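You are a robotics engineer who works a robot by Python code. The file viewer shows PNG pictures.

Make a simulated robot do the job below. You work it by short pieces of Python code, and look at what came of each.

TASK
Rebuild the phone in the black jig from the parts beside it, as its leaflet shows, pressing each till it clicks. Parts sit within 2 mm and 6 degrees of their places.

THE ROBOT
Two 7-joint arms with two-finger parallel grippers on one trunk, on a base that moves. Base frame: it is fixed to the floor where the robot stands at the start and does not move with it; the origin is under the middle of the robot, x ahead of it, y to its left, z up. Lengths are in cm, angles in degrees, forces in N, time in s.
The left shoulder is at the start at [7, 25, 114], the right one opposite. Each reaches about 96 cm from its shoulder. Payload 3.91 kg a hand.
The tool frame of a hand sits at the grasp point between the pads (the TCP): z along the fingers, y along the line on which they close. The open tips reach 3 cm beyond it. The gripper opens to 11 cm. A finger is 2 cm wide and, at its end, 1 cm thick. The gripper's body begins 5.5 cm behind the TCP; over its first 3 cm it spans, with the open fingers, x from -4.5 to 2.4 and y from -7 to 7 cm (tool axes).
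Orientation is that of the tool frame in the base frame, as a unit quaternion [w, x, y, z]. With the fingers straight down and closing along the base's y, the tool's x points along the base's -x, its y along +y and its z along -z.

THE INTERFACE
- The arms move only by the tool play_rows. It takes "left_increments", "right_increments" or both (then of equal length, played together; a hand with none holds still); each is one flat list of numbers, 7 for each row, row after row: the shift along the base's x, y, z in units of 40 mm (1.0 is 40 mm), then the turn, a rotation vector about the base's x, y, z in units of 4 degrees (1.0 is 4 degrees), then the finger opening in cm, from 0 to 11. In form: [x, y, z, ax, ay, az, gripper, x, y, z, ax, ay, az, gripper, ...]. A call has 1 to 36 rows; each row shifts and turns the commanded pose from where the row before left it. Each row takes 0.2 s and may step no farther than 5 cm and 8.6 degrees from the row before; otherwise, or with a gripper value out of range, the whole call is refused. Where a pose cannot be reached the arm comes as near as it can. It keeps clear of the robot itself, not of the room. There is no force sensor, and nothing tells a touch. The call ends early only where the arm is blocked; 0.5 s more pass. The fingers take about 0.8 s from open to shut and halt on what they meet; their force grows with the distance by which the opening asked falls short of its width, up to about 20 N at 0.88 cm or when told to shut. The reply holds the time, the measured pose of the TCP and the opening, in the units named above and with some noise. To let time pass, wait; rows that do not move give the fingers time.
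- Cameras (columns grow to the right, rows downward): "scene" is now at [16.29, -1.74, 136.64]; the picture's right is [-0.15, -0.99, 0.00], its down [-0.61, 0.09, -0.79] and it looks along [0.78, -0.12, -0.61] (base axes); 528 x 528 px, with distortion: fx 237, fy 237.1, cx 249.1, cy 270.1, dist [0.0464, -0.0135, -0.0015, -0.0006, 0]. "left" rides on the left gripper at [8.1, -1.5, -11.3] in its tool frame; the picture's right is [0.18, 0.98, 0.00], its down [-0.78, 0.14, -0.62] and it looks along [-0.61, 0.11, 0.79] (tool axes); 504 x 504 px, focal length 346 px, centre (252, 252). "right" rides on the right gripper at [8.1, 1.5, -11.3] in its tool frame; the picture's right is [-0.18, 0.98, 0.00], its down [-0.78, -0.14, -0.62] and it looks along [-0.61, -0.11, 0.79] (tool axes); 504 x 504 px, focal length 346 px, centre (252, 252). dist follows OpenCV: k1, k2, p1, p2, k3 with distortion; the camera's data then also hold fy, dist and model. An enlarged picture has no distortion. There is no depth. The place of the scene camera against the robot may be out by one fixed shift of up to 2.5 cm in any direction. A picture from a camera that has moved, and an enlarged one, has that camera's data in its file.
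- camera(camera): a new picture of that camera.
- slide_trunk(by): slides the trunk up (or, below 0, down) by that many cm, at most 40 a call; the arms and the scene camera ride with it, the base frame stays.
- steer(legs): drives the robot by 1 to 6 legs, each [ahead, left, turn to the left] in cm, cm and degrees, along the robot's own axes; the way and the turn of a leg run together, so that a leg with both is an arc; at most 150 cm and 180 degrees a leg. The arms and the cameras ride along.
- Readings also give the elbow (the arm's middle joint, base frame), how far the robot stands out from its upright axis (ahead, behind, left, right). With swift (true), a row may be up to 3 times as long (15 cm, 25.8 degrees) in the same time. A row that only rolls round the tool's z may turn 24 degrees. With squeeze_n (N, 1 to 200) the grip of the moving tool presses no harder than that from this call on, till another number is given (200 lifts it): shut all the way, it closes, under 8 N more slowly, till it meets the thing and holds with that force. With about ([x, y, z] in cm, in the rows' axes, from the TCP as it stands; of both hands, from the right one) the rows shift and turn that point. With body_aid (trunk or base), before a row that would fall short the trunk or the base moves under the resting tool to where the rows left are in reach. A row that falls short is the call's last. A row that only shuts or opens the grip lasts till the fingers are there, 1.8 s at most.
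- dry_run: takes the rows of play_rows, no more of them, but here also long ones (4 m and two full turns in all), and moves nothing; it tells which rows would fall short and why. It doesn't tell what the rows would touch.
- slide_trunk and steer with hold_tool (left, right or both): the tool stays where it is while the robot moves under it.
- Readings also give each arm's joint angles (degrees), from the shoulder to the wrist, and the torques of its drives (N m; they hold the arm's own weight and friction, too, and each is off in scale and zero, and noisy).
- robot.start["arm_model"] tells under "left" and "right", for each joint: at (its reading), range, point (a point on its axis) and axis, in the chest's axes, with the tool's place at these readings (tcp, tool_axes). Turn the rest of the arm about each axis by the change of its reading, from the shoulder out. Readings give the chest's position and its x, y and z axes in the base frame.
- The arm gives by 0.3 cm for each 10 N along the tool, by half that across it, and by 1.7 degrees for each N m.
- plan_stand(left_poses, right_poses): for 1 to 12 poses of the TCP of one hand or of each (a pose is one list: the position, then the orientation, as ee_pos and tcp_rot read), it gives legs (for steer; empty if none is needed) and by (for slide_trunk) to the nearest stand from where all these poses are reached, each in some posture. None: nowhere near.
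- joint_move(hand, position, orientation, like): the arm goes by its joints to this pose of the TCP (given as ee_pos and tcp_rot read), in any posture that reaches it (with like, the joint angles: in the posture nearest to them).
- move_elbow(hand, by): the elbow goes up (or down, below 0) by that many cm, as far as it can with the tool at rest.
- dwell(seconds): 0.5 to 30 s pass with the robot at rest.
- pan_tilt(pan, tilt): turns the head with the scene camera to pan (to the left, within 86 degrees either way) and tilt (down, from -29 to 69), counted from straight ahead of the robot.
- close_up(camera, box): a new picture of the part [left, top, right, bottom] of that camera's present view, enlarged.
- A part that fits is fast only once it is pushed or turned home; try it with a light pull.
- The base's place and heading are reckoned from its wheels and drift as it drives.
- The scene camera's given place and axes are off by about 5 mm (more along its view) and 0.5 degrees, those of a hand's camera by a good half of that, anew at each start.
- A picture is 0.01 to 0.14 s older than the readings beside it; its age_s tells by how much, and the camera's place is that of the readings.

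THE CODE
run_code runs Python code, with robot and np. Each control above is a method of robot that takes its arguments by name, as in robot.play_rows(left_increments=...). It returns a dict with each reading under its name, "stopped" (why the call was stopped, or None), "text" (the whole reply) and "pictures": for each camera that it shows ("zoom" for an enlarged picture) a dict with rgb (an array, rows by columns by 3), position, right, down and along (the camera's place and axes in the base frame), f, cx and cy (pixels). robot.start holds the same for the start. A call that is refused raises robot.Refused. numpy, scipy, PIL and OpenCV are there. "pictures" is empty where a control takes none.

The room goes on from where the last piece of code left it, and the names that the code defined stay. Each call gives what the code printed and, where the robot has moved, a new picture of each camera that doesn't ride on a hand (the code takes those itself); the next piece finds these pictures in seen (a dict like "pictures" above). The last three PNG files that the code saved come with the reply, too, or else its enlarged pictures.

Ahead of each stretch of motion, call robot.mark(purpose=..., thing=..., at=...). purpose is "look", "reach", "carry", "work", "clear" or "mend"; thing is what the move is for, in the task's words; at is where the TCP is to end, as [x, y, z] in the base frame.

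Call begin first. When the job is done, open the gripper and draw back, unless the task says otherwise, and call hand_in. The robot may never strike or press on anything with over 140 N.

Request:
begin()

```text
The code runs in /workdir/runs/start0.
time: 0.0
left_ee_pos: [53.66, 14.85, 105.26]
left_tcp_rot: [-0.001, 0.0, 1.0, 0.0]
left_width: 10.99
left_joint angles: [79.4, 34.1, -60.1, 108.3, 88.6, -115.3, 71.5]
left_joint torques: [15.64, 1.1, 12.74, 0.52, 0.18, -0.12, 0.04]
left_elbow: [40.58, 45.99, 108.69]
right_ee_pos: [42.54, -26.46, 111.99]
right_tcp_rot: [-0.001, -0.001, 1.0, 0.0]
right_width: 10.99
right_joint angles: [89.3, 56.9, -58.3, 125.3, -71.2, 115.2, -107.5]
right_joint torques: [16.17, 0.52, 7.64, -1.21, 0.05, -0.04, -0.03]
right_elbow: [30.19, -57.37, 114.69]
trunk travel left (down, up): [-57.5, 36.5]
robot x, y, heading: [-0.43, -0.06, -0.2]
stands out: [58.7, 29.0, 54.1, 65.7]
chest position: [0.49, -0.06, 113.97]
chest axes: [[1.0, 0.0, -0.0037], [0.0, 1.0, 0.0005], [0.0037, -0.0005, 1.0]]
head pan, tilt: [-8.8, 37.7]
at 0 s; pictures: scene
```

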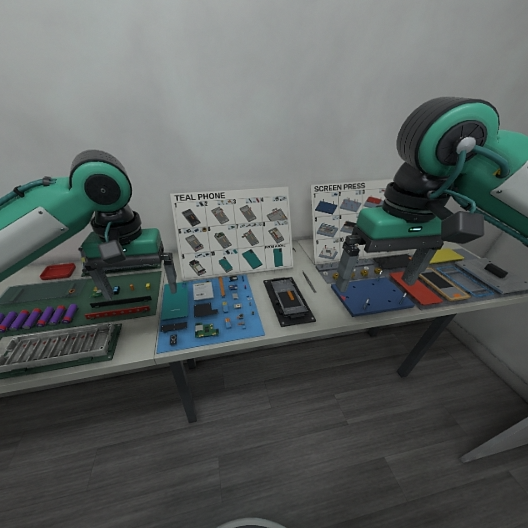

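```python
from PIL import Image
import json
print(robot.start.keys())
print({k:v for k,v in robot.start.items() if k not in('pictures','text')})
p=robot.start['pictures']['scene']; print({k:v for k,v in p.items() if k!='rgb'})
def zoom(cam,box,name):
    r=robot.close_up(camera=cam,box=box)
    z=r['pictures']['zoom']
    Image.fromarray(z['rgb']).save(name)
    print({k:v for k,v in z.items() if k!='rgb'}, z['rgb'].shape)
    return z
z1=zoom('scene',[168,170,298,300],'a.png')
z2=zoom('scene',[150,250,270,370],'b.png')
z3=zoom('scene',[245,255,335,345],'c.png')
```

```text
dict_keys(['stopped', 'text', 'time', 'left_ee_pos', 'left_tcp_rot', 'left_width', 'left_joint angles', 'left_joint torques', 'left_elbow', 'right_ee_pos', 'right_tcp_rot', 'right_width', 'right_joint angles', 'right_joint torques', 'right_elbow', 'trunk travel left (down, up)', 'robot x, y, heading', 'stands out', 'chest position', 'chest axes', 'head pan, tilt', 'pictures', 'arm_model'])
{'stopped': None, 'time': 0.0, 'left_ee_pos': [53.66, 14.85, 105.26], 'left_tcp_rot': [-0.001, 0.0, 1.0, 0.0], 'left_width': 10.99, 'left_joint angles': [79.4, 34.1, -60.1, 108.3, 88.6, -115.3, 71.5], 'left_joint torques': [15.64, 1.1, 12.74, 0.52, 0.18, -0.12, 0.04], 'left_elbow': [40.58, 45.99, 108.69], 'right_ee_pos': [42.54, -26.46, 111.99], 'right_tcp_rot': [-0.001, -0.001, 1.0, 0.0], 'right_width': 10.99, 'right_joint angles': [89.3, 56.9, -58.3, 125.3, -71.2, 115.2, -107.5], 'right_joint torques': [16.17, 0.52, 7.64, -1.21, 0.05, -0.04, -0.03], 'right_elbow': [30.19, -57.37, 114.69], 'trunk travel left (down, up)': [-57.5, 36.5], 'robot x, y, heading': [-0.43, -0.06, -0.2], 'stands out': [58.7, 29.0, 54.1, 65.7], 'chest position': [0.49, -0.06, 113.97], 'chest axes': [[1.0, 0.0, -0.0037], [0.0, 1.0, 0.0005],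 [0.0037, -0.0005, 1.0]], 'head pan, tilt': [-8.8, 37.7], 'arm_model': {'left': {'at': [79.4, 34.15, -60.14, 108.25, 88.61, -115.26, 71.45], 'range': [[-66.0, 170.0], [-23.0, 147.0], [-147.0, 147.0], [2.0, 144.0], [-164.0, 164.0], [-115.0, 115.0], [-172.0, 172.0]], 'point': [[6.58, 17.5, 0.05], [6.58, 25.06, 0.04], [16.34, 31.79, -1.75], [40.27, 46.08, -5.13], [45.55, 36.54, -0.08], [52.72, 14.98, 10.71], [52.76, 14.97, 5.21]], 'axis': [[0.0, -1.0, 0.0005], [0.1803, 0.0005, 0.9836], [-0.814, -0.5613, 0.1495], [0.1185, -0.4125, -0.9032], [-0.285, 0.8572, -0.4289], [-0.948, -0.3182, -0.006], [-0.0065, 0.0004, 1.0]], 'slides': [False, False, False, False, False, False, False], 'tcp': [52.84, 14.97, -8.29], 'tool_axes': [[-1.0, -0.0001, -0.0065], [-0.0001, 1.0, -0.0004], [0.0065, -0.0004, -1.0]]}, 'right': {'at': [89.33, 56.88, -58.31, 125.29, -71.24, 115.16, -107.5], 'range': [[-66.0, 170.0], [-23.0, 147.0], [-147.0, 147.0], [2.0, 144.0], [-164.0, 164.0], [-115.0, 115.0], [-172.0, 172.0]], 'point': [[6.58, -17.38, 0.07], [6.58, -24.94, 0.07], [13.13, -34.99, 0.02], [29.86, -57.51, 0.95], [34.77, -48.12, 6.59], [41.56, -26.39, 17.32], [41.59, -26.4, 11.82]], 'axis': [[0.0, -1.0, 0.0005], [-0.008, -0.0005, -1.0], [0.5463, -0.8376, -0.0039], [-0.4332, -0.2866, 0.8545], [0.2695, 0.8635, 0.4263], [-0.9537, 0.3008, -0.0063], [0.0064, -0.0007, -1.0]], 'slides': [False, False, False, False, False, False, False], 'tcp': [41.68, -26.41, -1.68], 'tool_axes': [[-1.0, 0.0, -0.0064], [0.0, 1.0, -0.0007], [0.0064, -0.0007, -1.0]]}}}
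{'position': array([ 16.29,  -1.74, 136.64]), 'right': array([-1.531e-01, -9.882e-01,  1.000e-04]), 'down': array([-0.6067,  0.0939, -0.7894]), 'along': array([ 0.7801, -0.1209, -0.6139]), 'f': 237.0, 'cx': 249.1, 'cy': 270.1, 'fy': 237.1, 'dist': array([ 0.0464, -0.0135, -0.0015, -0.0006,  0.    ]), 'model': 'radial', 'age_s': 0.035}
{'position': array([ 16.29,  -1.74, 136.64]), 'right': array([-1.531e-01, -9.882e-01,  1.000e-04]), 'down': array([-0.6067,  0.0939, -0.7894]), 'along': array([ 0.7801, -0.1209, -0.6139]), 'f': 966.5, 'cx': 328.8, 'cy': 405.0, 'age_s': 0.035} (528, 528, 3)
{'position': array([ 16.29,  -1.74, 136.64]), 'right': array([-1.531e-01, -9.882e-01,  1.000e-04]), 'down': array([-0.6067,  0.0939, -0.7894]), 'along': array([ 0.7801, -0.1209, -0.6139]), 'f': 1048.6, 'cx': 435.1, 'cy': 88.8, 'age_s': 0.035} (528, 528, 3)
{'position': array([ 16.29,  -1.74, 136.64]), 'right': array([-1.531e-01, -9.882e-01,  1.000e-04]), 'down': array([-0.6067,  0.0939, -0.7894]), 'along': array([ 0.7801, -0.1209, -0.6139]), 'f': 1393.9, 'cx': 24.5, 'cy': 88.8, 'age_s': 0.035} (528, 528, 3)
at 0 s; pictures: a.png, b.png, c.png
```

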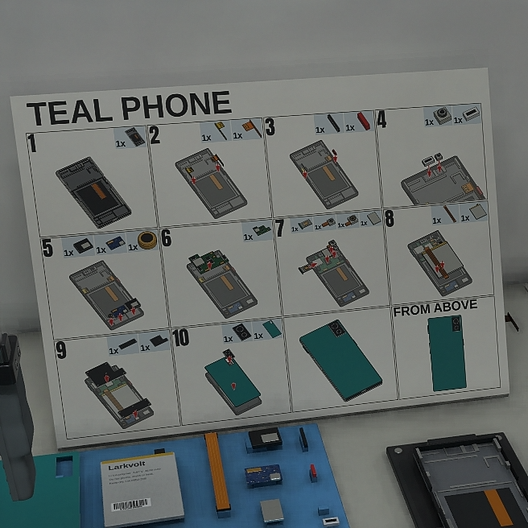

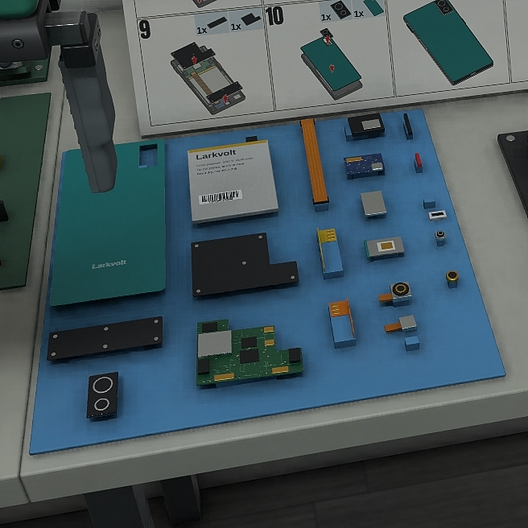

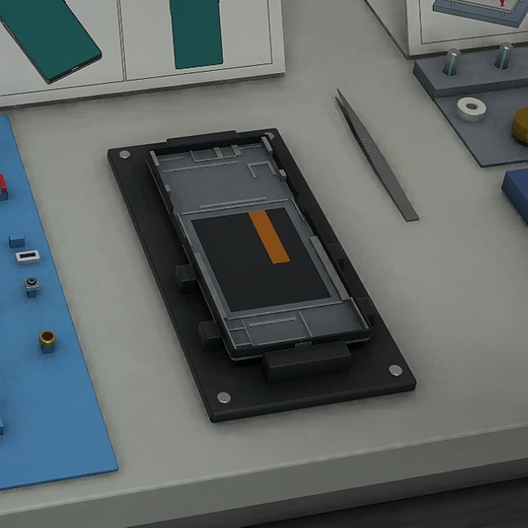

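```python
def zoom(cam,box,name=None,scale=1):
    r=robot.close_up(camera=cam,box=[float(b) for b in box])
    z=r['pictures']['zoom']
    im=Image.fromarray(z['rgb'])
    if scale!=1: im=im.resize((int(im.width*scale),int(im.height*scale)),Image.LANCZOS)
    if name: im.save(name)
    return z
zoom('scene',[172,194,238,260],'a.png',2)
zoom('scene',[228,190,294,256],'b.png',2)
zoom('scene',[178,222,244,288],'c.png',2)
```

```text
at 0 s; pictures: a.png, b.png, c.png
```

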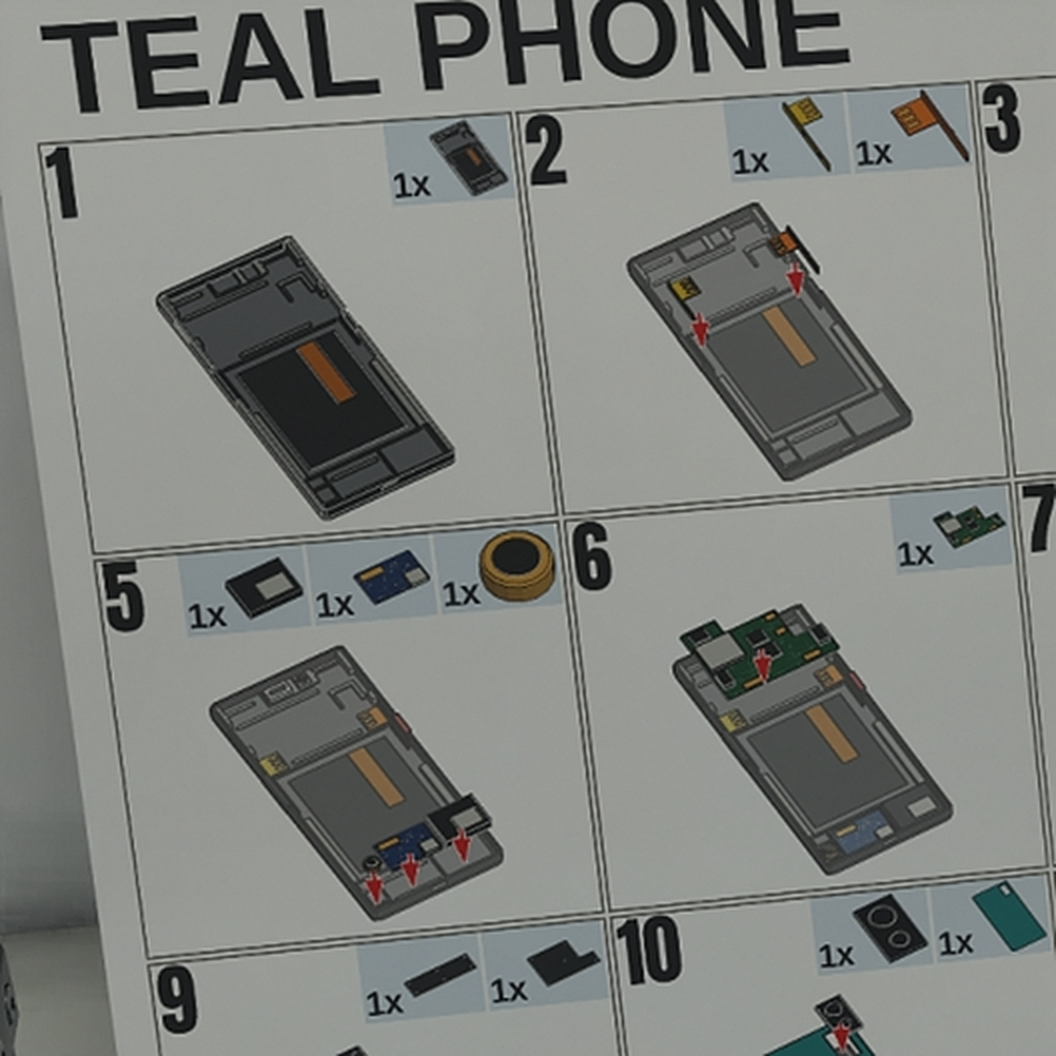

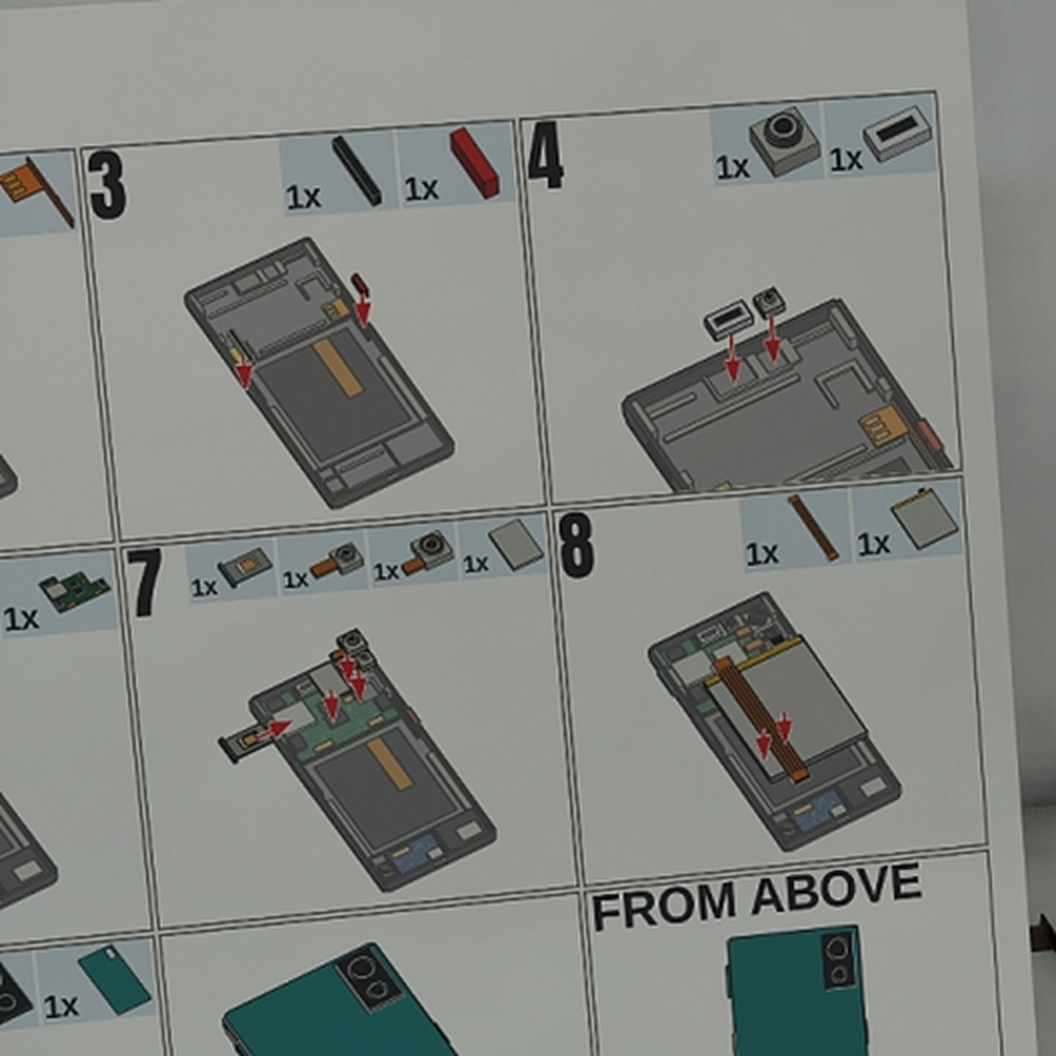

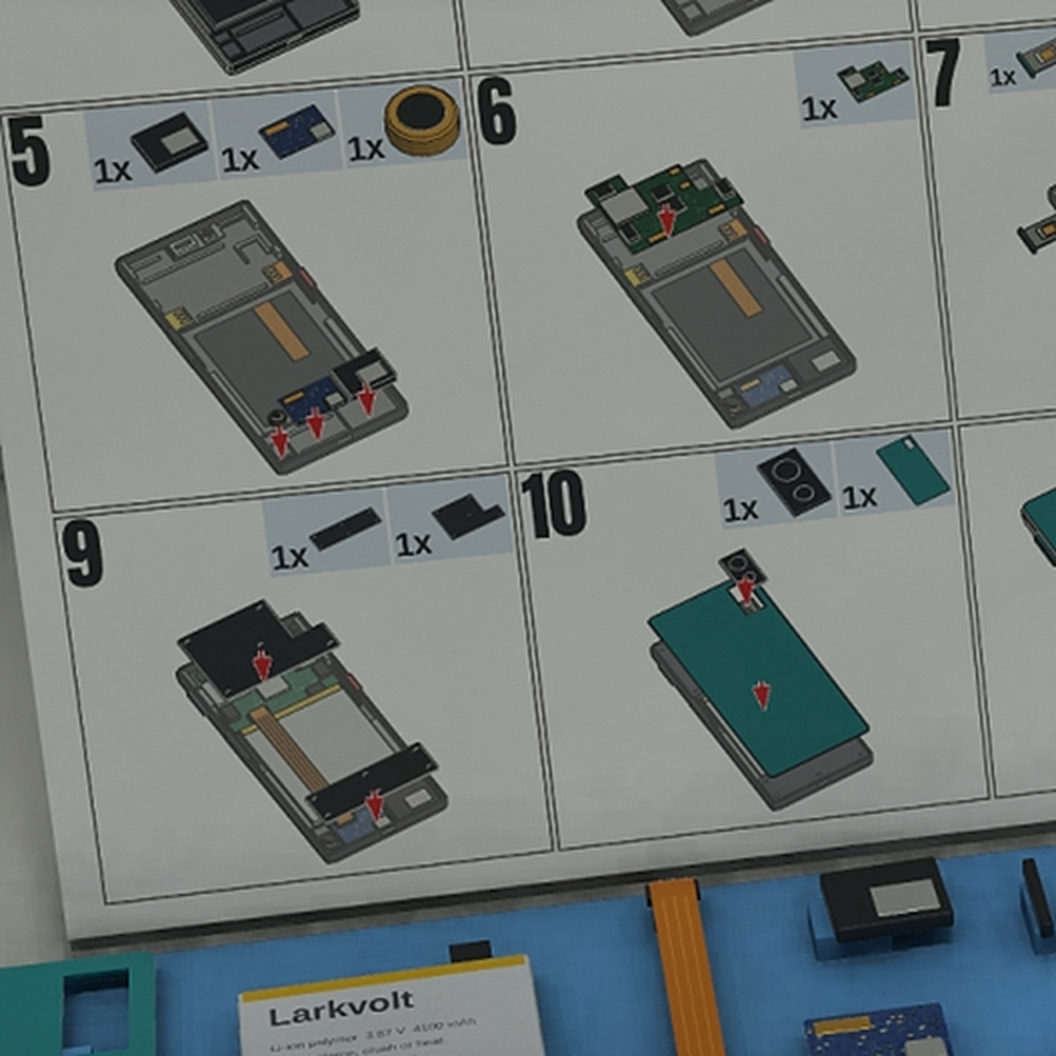

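```python
def cam(c,name=None,scale=1):
    r=robot.camera(camera=c)
    z=r['pictures'][c]
    im=Image.fromarray(z['rgb'])
    if scale!=1: im=im.resize((int(im.width*scale),int(im.height*scale)),Image.LANCZOS)
    if name: im.save(name)
    return z
L0=cam('left','a.png',2); R0=cam('right','b.png',2)
for p in (L0,R0): print({k:v for k,v in p.items() if k!='rgb'})
```

```text
{'position': array([ 45.52,  13.34, 116.76]), 'right': array([-1.790e-01,  9.839e-01,  6.000e-04]), 'down': array([0.776 , 0.1407, 0.6149]), 'along': array([ 0.6049,  0.1106, -0.7886]), 'f': 345.7, 'cx': 252.0, 'cy': 252.0, 'age_s': 0.029}
{'position': array([ 34.54, -24.98, 123.31]), 'right': array([1.772e-01, 9.842e-01, 4.000e-04]), 'down': array([ 0.7758, -0.1399,  0.6152]), 'along': array([ 0.6055, -0.1087, -0.7884]), 'f': 345.7, 'cx': 252.0, 'cy': 252.0, 'age_s': 0.029}
at 0 s; pictures: a.png, b.png
```

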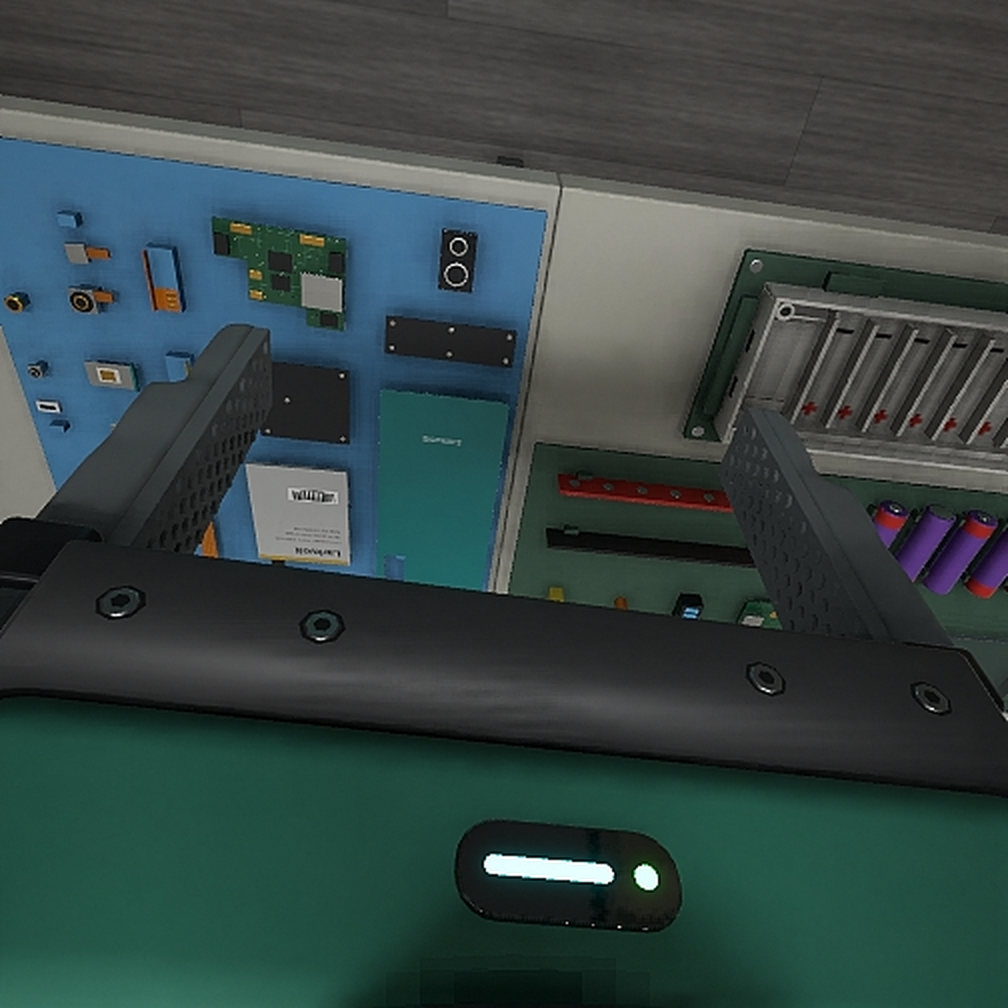

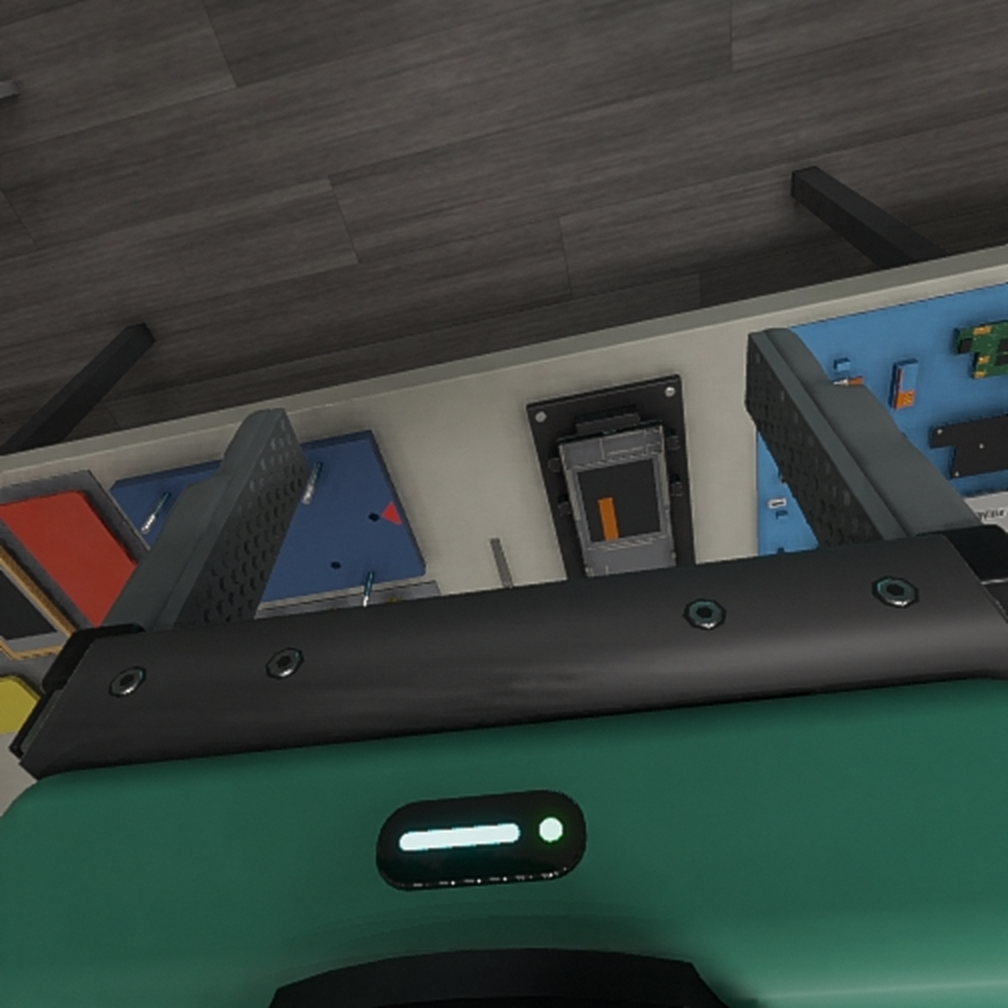

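```python
S1=zoom('scene',[205,272,255,322],'a.png',2)
S2=zoom('scene',[205,300,255,350],'b.png',2)
S3=zoom('scene',[155,275,235,355],'c.png',2)
```

```text
at 0 s; pictures: a.png, b.png, c.png
```

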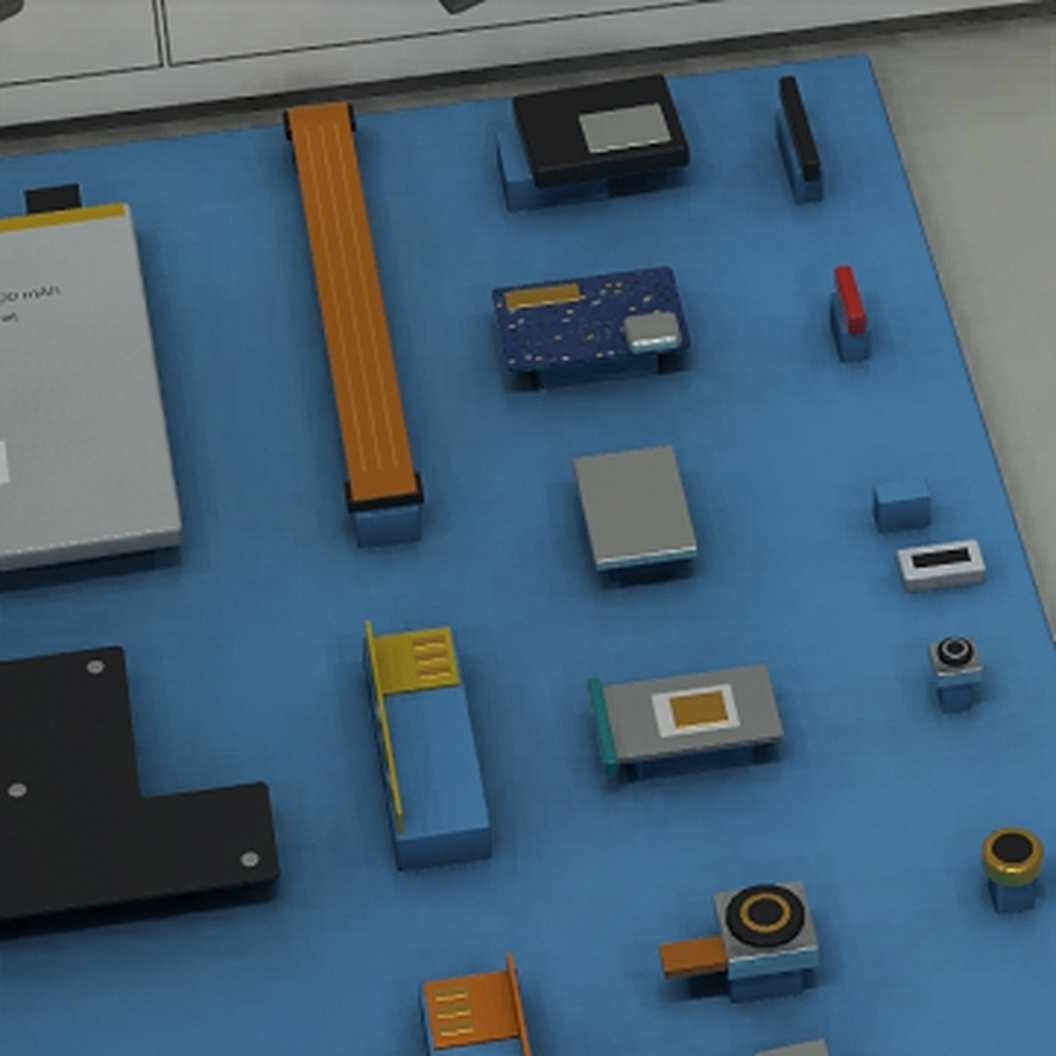

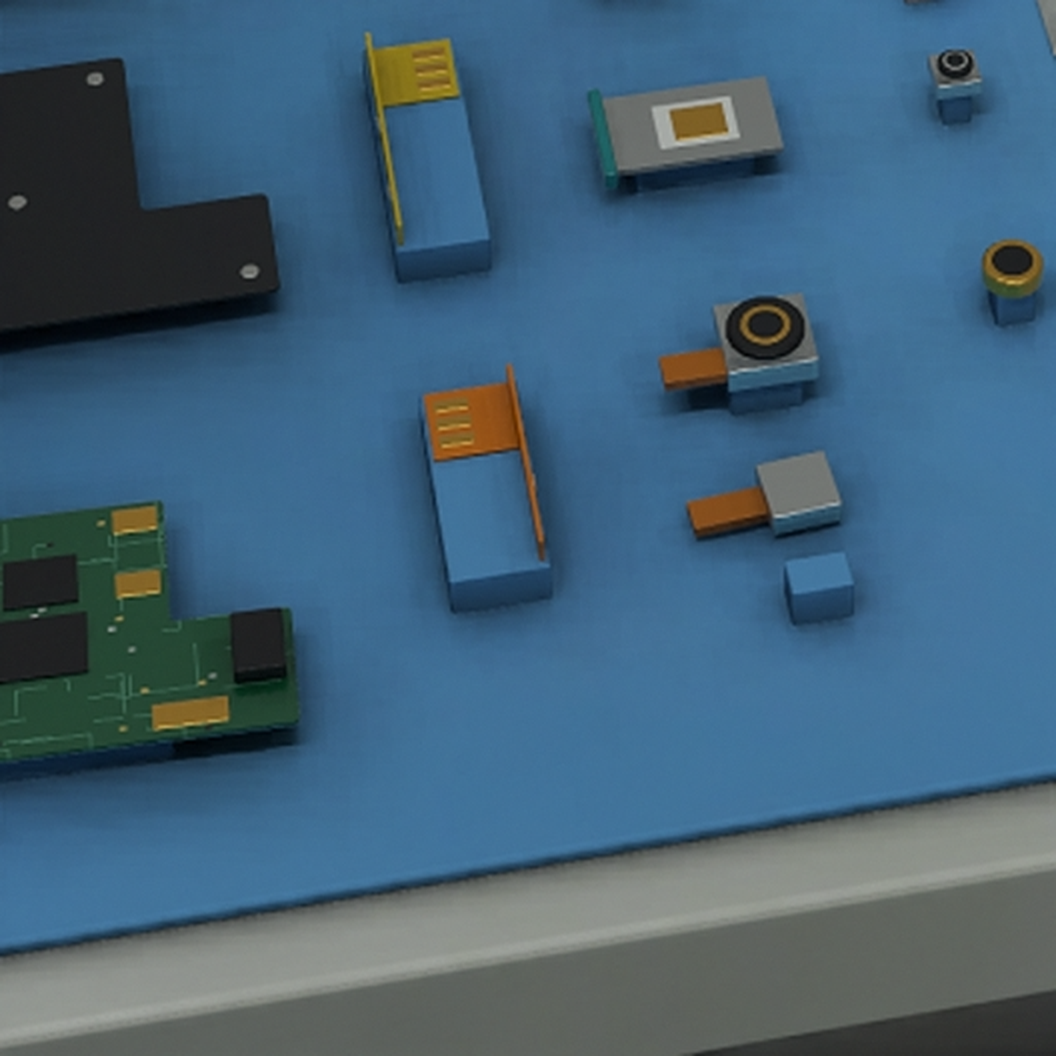

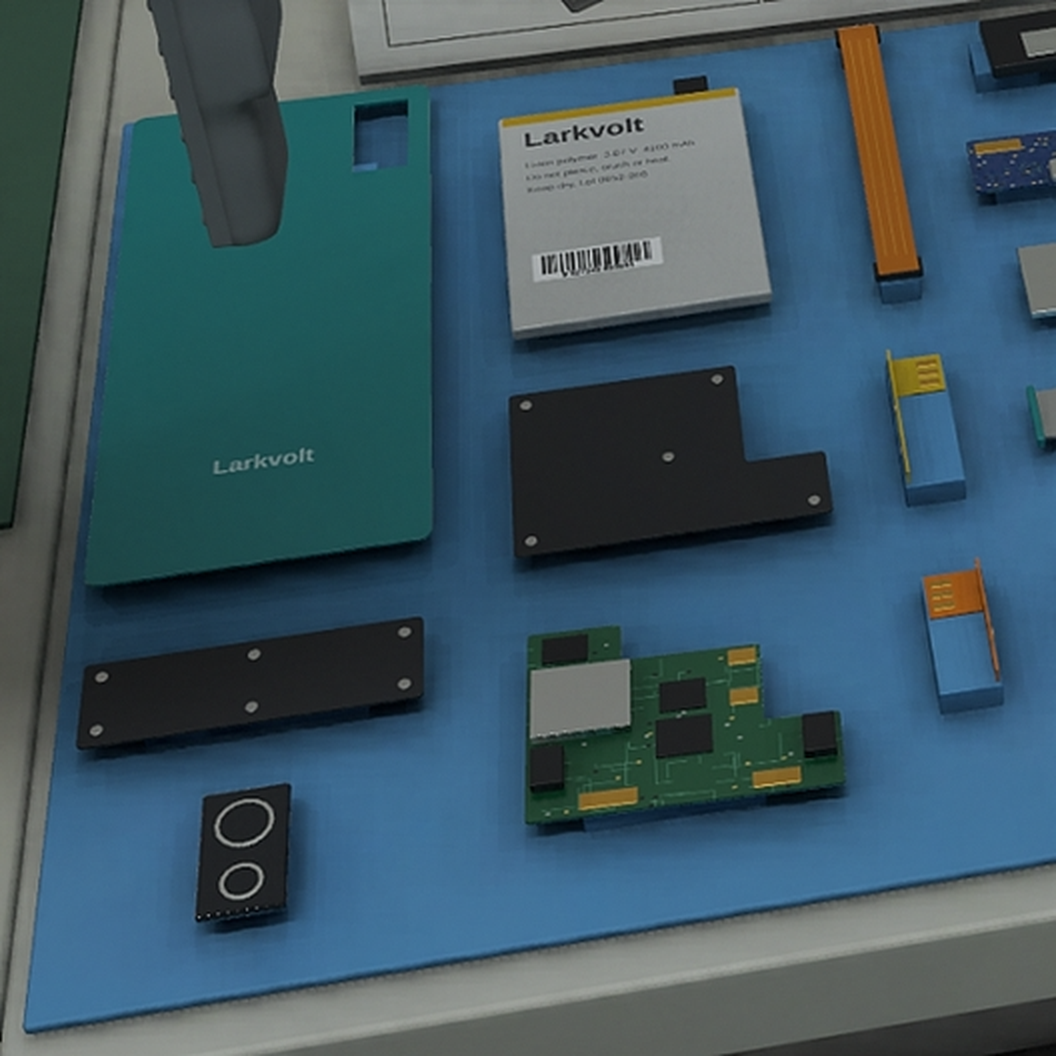

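```python
La=zoom('left',[0,95,100,195],'a.png',2)
Lb=zoom('left',[0,160,100,260],'b.png',2)
Ra=zoom('right',[255,185,360,290],'c.png',2)
```

```text
at 0 s; pictures: a.png, b.png, c.png
```

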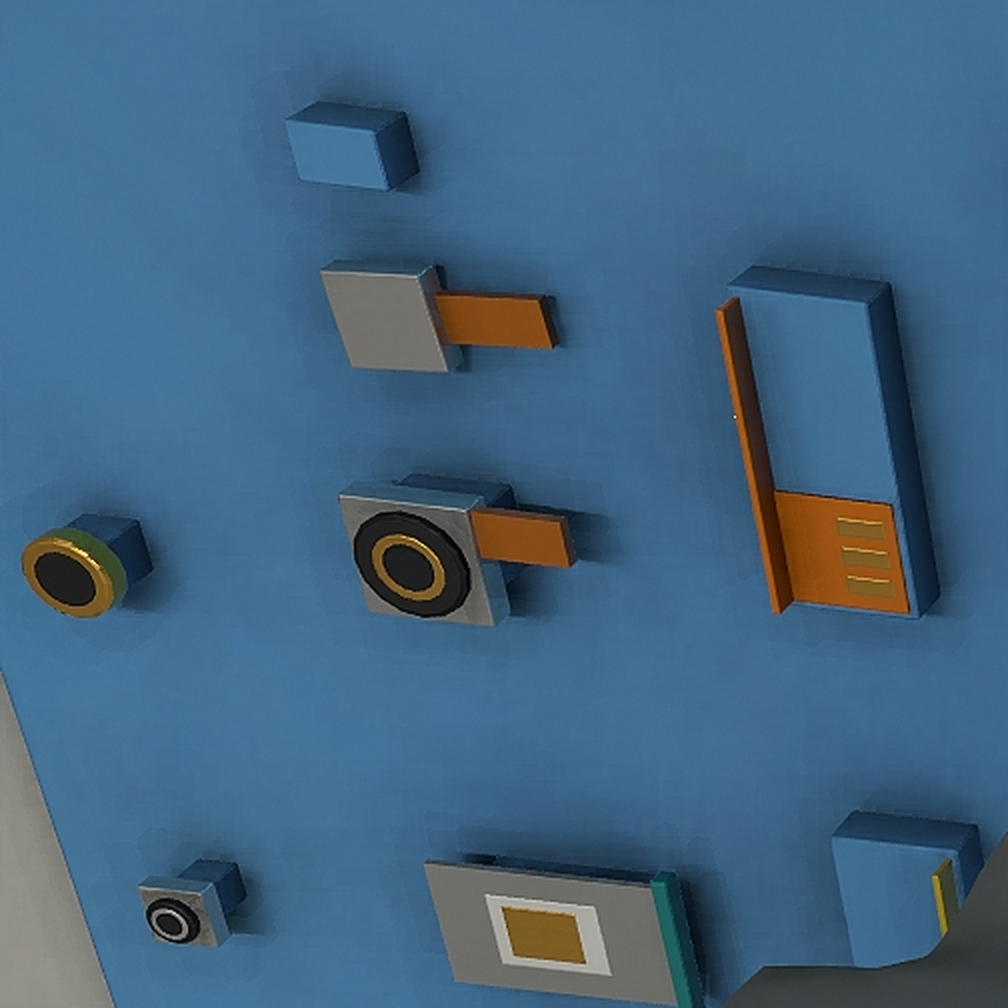

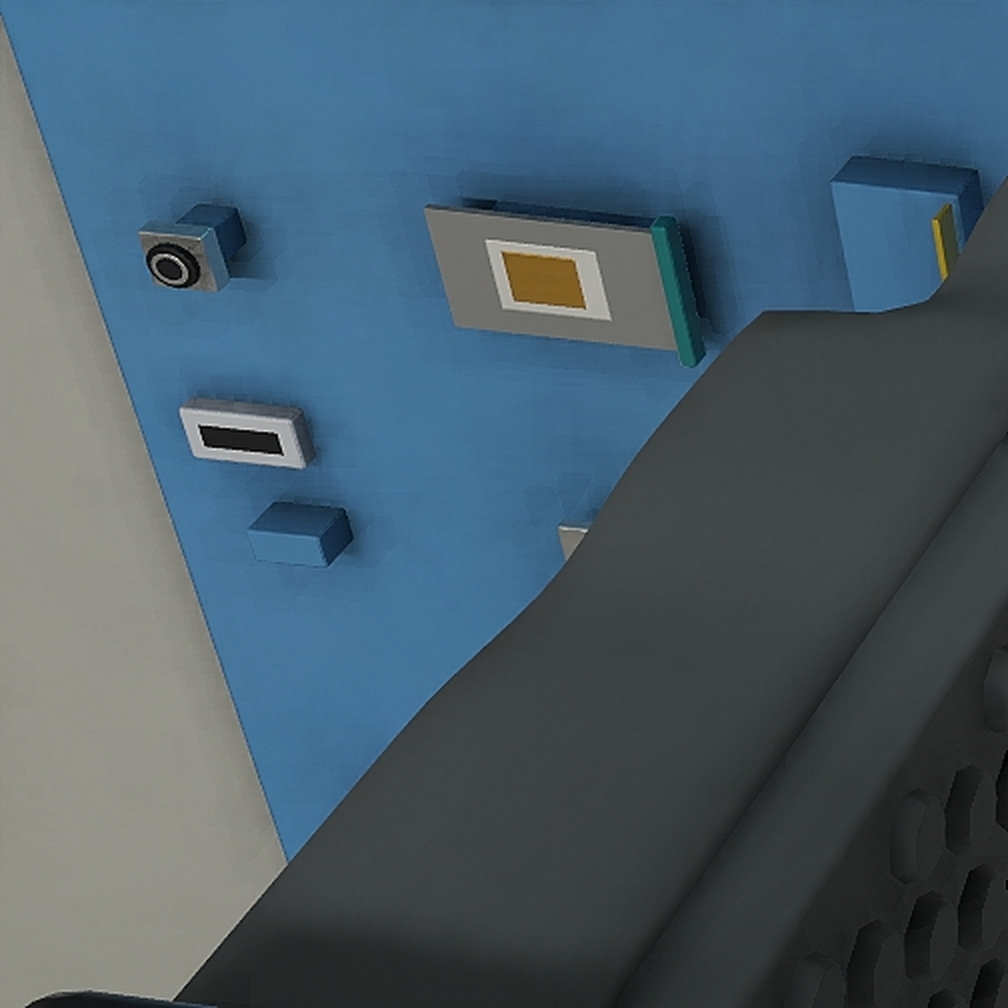

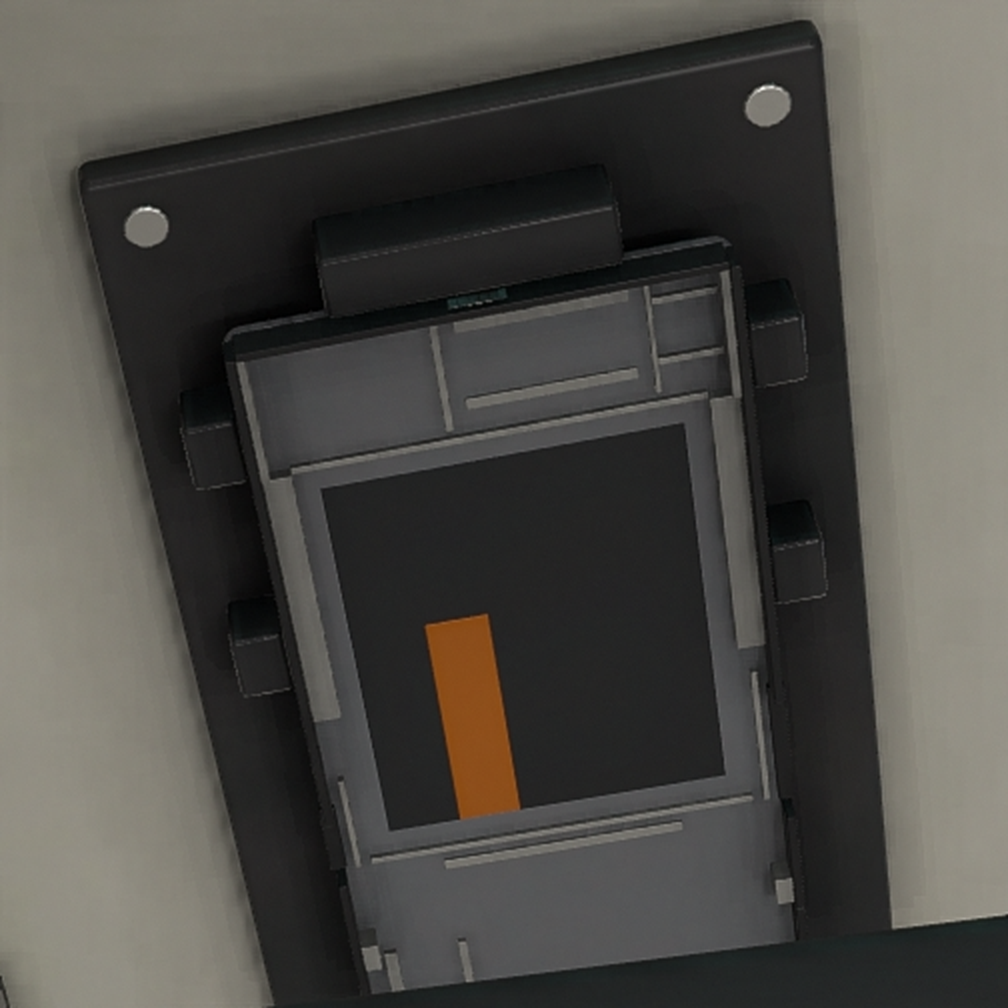

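```python
import cv2
from scipy.spatial.transform import Rotation as Rot
np.set_printoptions(precision=3,suppress=True,linewidth=160)
def ray(p,u,v,s=1):
    u=u/s; v=v/s
    x=(u-p['cx'])/p['f']; y=(v-p['cy'])/p.get('fy',p['f'])
    d=np.array(p['along'])+x*np.array(p['right'])+y*np.array(p['down'])
    return np.array(p['position'],float), d/np.linalg.norm(d)
def onz(p,u,v,z,s=1):
    o,d=ray(p,u,v,s); return o+d*(z-o[2])/d[2]
def tri(rays):
    A=np.zeros((3,3)); b=np.zeros(3)
    for o,d in rays:
        M=np.eye(3)-np.outer(d,d); A+=M; b+=M@o
    X=np.linalg.solve(A,b)
    return X,[float(np.linalg.norm(np.cross(X-o,d))) for o,d in rays]
def proj(p,X):
    X=np.asarray(X,float)-np.array(p['position'])
    z=X@np.array(p['along'])
    return np.stack([p['cx']+p['f']*(X@np.array(p['right']))/z, p['cy']+p.get('fy',p['f'])*(X@np.array(p['down']))/z],-1)
print('main cam', tri([ray(S2,765,325,2),ray(La,409,567,2)]))
print('motor', tri([ray(S2,1012,260,2),ray(La,65,572,2)]))
print('front cam', tri([ray(S2,955,60,2),ray(La,171,921,2)]))
print('sim', tri([ray(S2,698,121,2),ray(La,545,935,2)]))
Sj=zoom('scene',[250,268,330,348],'a.png',2)
```

```text
main cam (array([63.778, -6.457, 81.664]), [0.6076300422447739, 0.6076300422447823])
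motor (array([ 64.644, -10.196,  81.406]), [0.6235444366571086, 0.6235444366570994])
front cam (array([ 68.817, -10.059,  81.324]), [0.6056054477347148, 0.6056054477347158])
sim (array([68.374, -6.05 , 81.107]), [0.6123910793467552, 0.6123910793467461])
at 0 s; pictures: a.png
```

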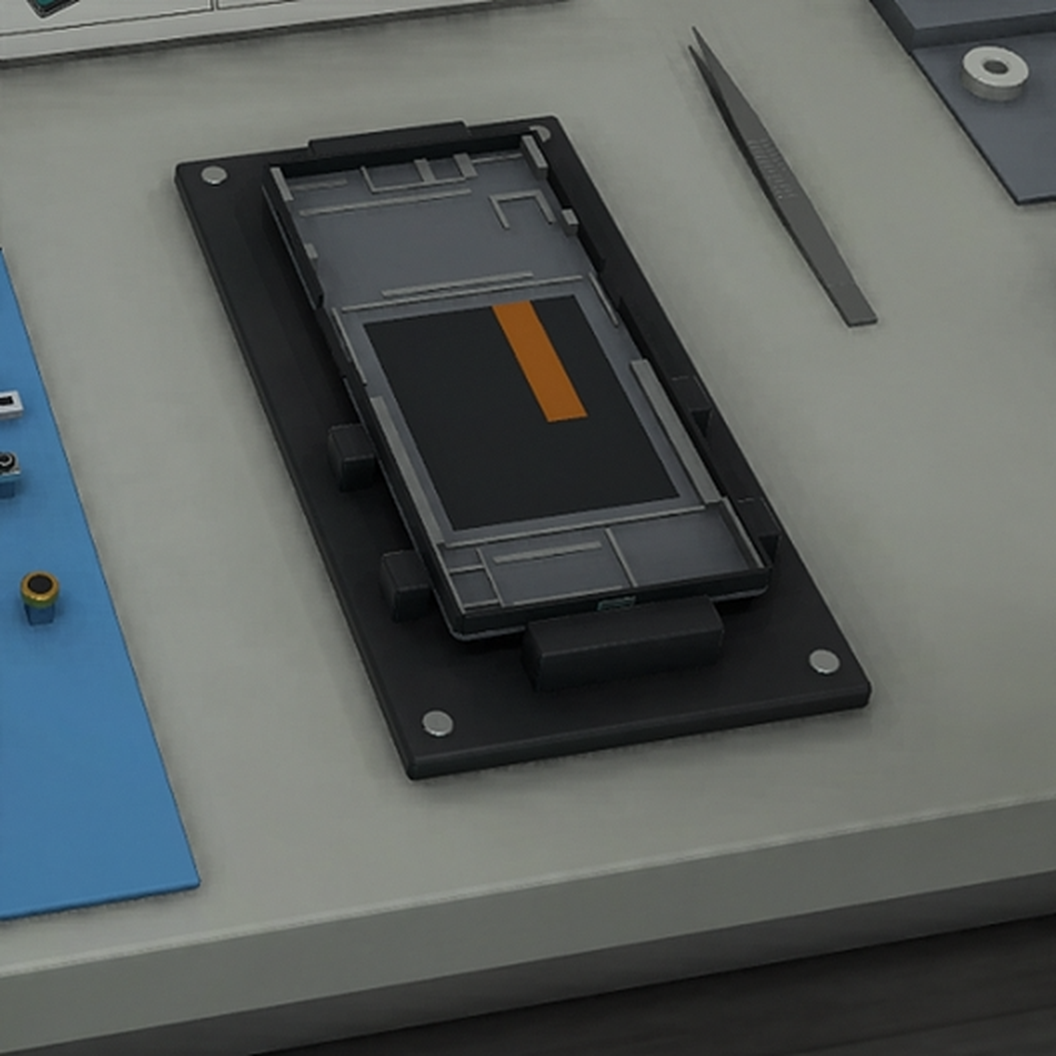

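```python
Rb=zoom('right',[400,140,504,244],'a.png',2)
Lc=zoom('left',[70,85,200,215],'b.png',2)
Sl=zoom('scene',[160,170,310,320],'c.png',2)
```

```text
at 0 s; pictures: a.png, b.png, c.png
```

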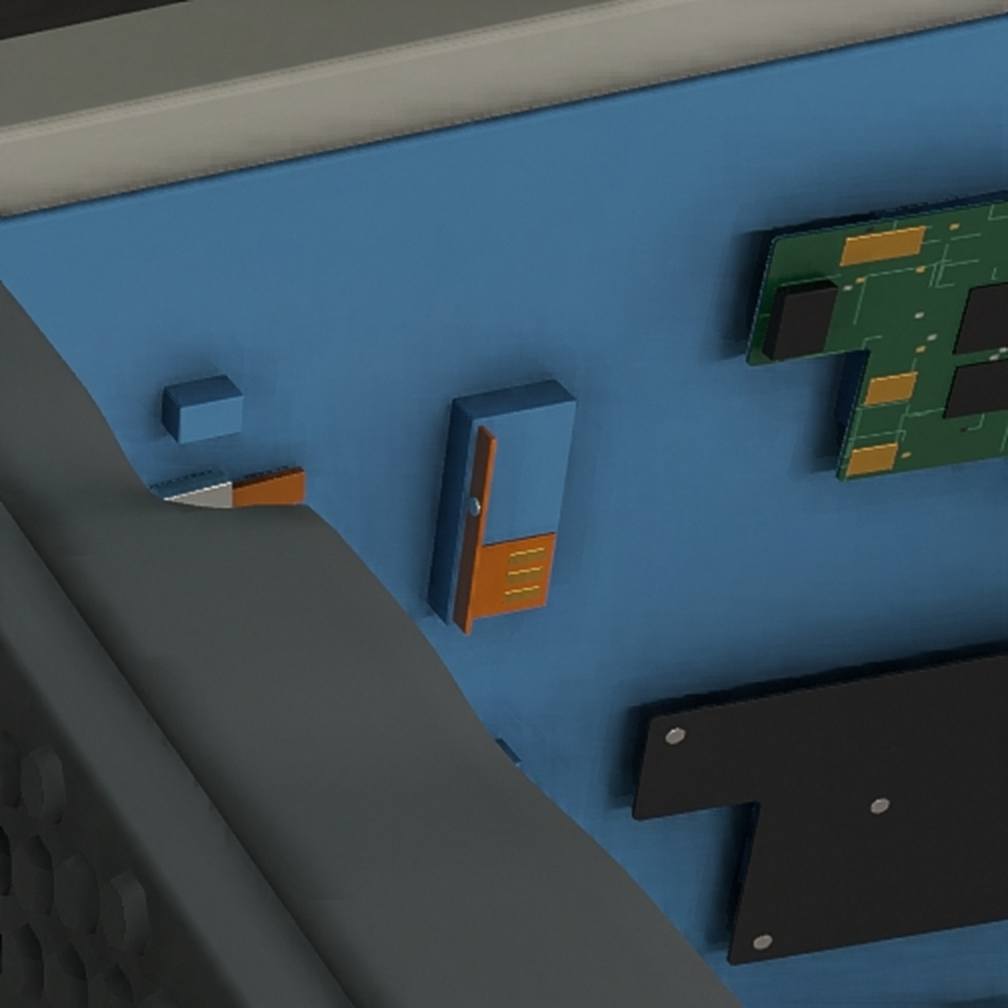

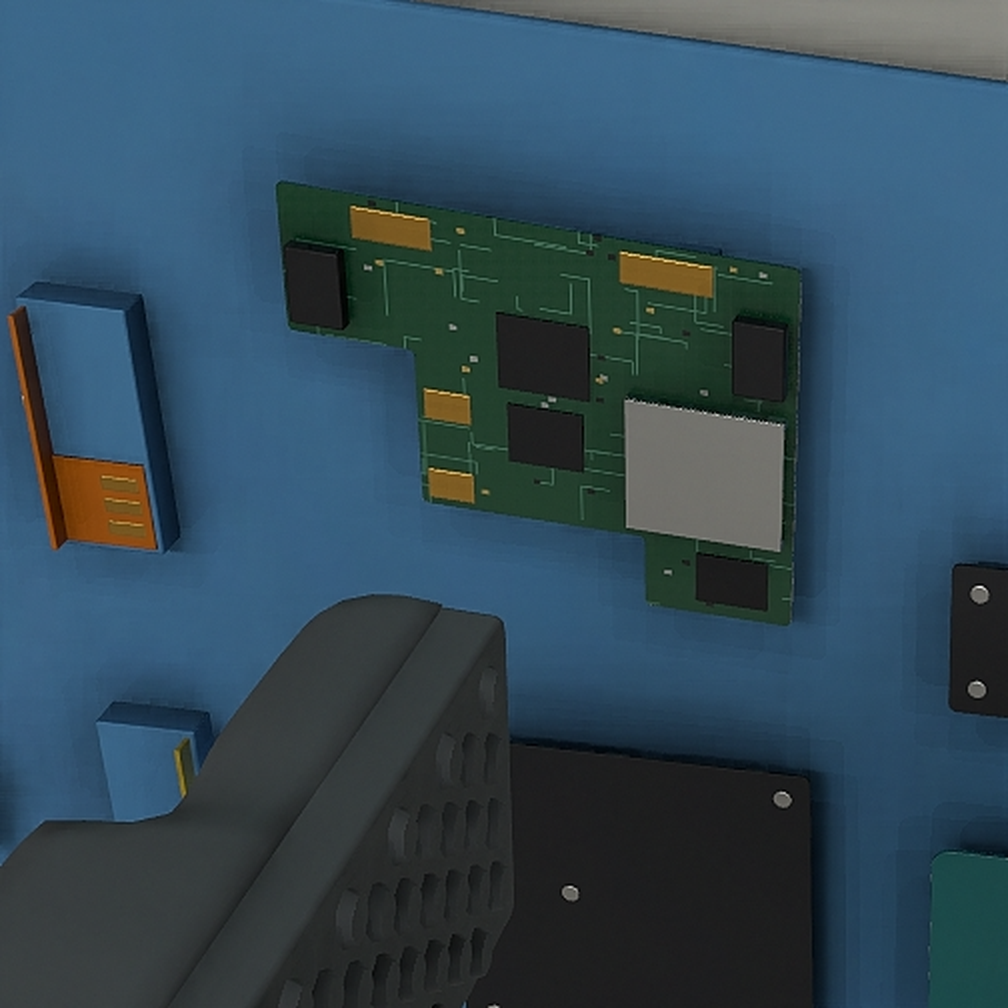

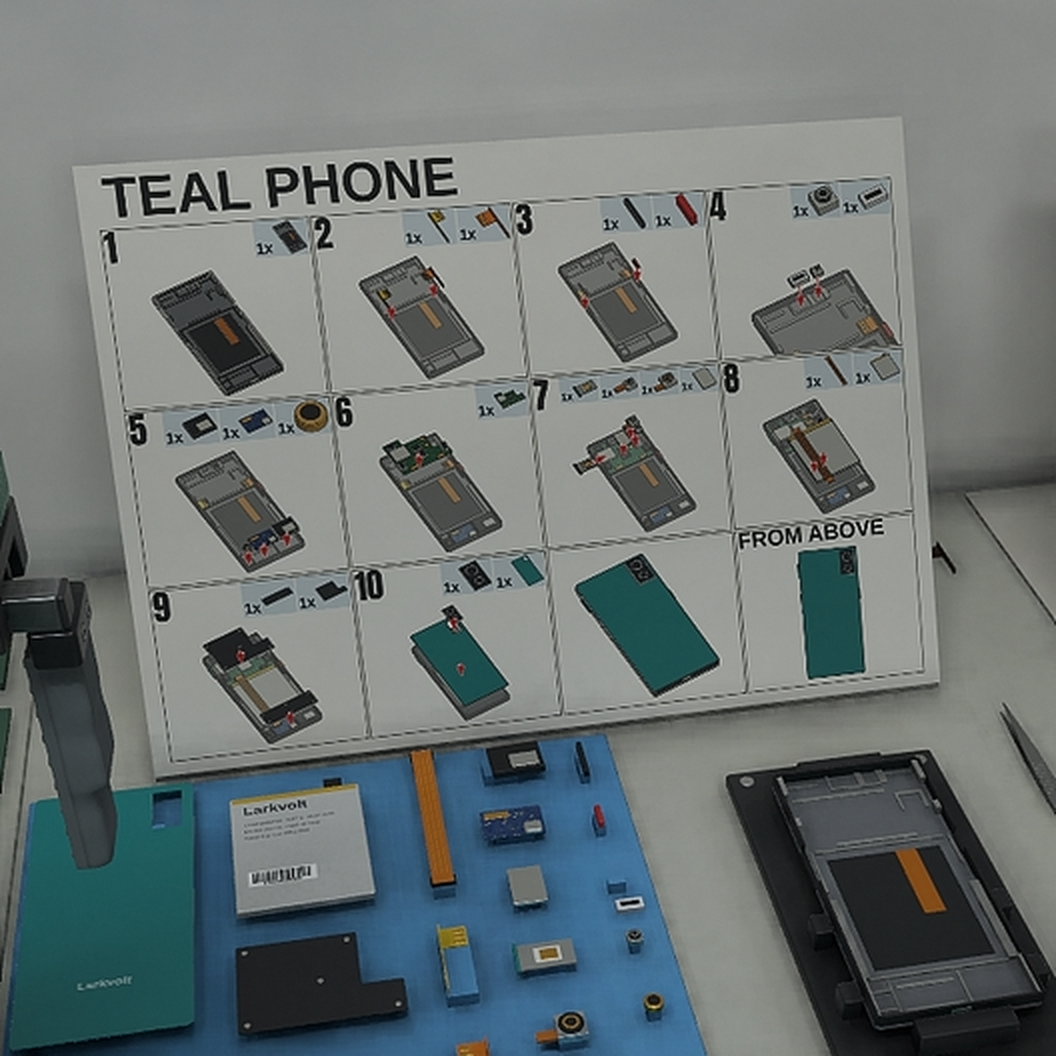

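```python
pts={'cov mid':[(Rb,880,805),(Lc,570,893),(S3,668,457)],
'pad':[(Rb,883,245),(Lc,391,228),(S3,776,776)],
'pad2':[(Rb,872,460),(Lc,451,485),(S3,742,656)],
'flex':[(Rb,525,575),(Lc,123,506),(S3,942,597)]}
for k,v in pts.items():
    X,e=tri([ray(p,a,b,2) for p,a,b in v[:2]])
    o,d=ray(v[2][0],v[2][1],v[2][2],2)
    w=X-o; miss=w-d*(w@d)
    print(k,X,e,miss)
Ssh=np.array([-0.1,1.3,-0.2])
for nm,(u,v) in {'leaf bl':(157,779),'leaf br':(940,685),'mat far r':(607,735)}.items(): print(nm,onz(Sl,u,v,80.3,2))
print(onz(Sj,0,975,80.3,2),onz(Sj,1056,800,80.3,2))
for u,v in[(437,722),(824,661),(214,175),(540,132)]: print(onz(Sj,u,v,81,2))
for u,v in[(768,105),(146,227)]: print(onz(Ra,u,v,81,2))
```

```text
cov mid [67.815  4.391 80.954] [0.1324629462300426, 0.13246294623002686] [-0.728  0.615 -0.629]
pad [58.275  2.236 81.05 ] [0.16491898065246474, 0.16491898065244653] [-0.735  0.626 -0.533]
pad2 [61.633  2.862 81.022] [0.1645017716422099, 0.16450177164223878] [-0.719  0.632 -0.556]
flex [62.714 -1.585 81.021] [0.13569941219165044, 0.13569941219165085] [-0.636  0.673 -0.55 ]
leaf bl [85.203 12.092 80.3  ]
leaf br [ 86.755 -30.272  80.3  ]
mat far r [ 85.221 -11.397  80.3  ]
[55.718 -8.105 80.3  ] [ 56.634 -31.991  80.3  ]
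[ 60.317 -18.773  81.   ]
[ 60.681 -28.009  81.   ]
[ 79.584 -17.771  81.   ]
[ 79.994 -27.073  81.   ]
[ 59.421 -17.82   81.   ]
[ 59.839 -26.902  81.   ]
at 0 s; pictures: none, as the robot has not moved
```

```python
r=robot.camera(camera='right'); print([k for k in r]); print(r['text'])
P=np.array([robot.camera(camera='right')['pictures']['right']['position'] for i in range(6)]); print(P, P.std(0))
Q=[0,0,1,0]
print(robot.plan_stand(right_poses=[[76,13,84]+Q,[82,-10,84]+Q,[62,-23,84]+Q,[77,-23,84]+Q,[57,12,84]+Q])['text'])
zoom('scene',[60,215,190,345],'a.png',2)
zoom('scene',[325,215,455,345],'b.png',2)
```

```text
['stopped', 'text', 'taken', 'pictures']
taken
[[ 34.54 -24.98 123.31]
 [ 34.54 -24.98 123.31]
 [ 34.54 -24.98 123.31]
 [ 34.54 -24.98 123.31]
 [ 34.54 -24.98 123.31]
 [ 34.54 -24.98 123.31]] [0. 0. 0.]
legs: [[15.0, 15.0, 0.0]]
by: 0.0
at 0 s; pictures: scene, a.png, b.png
```

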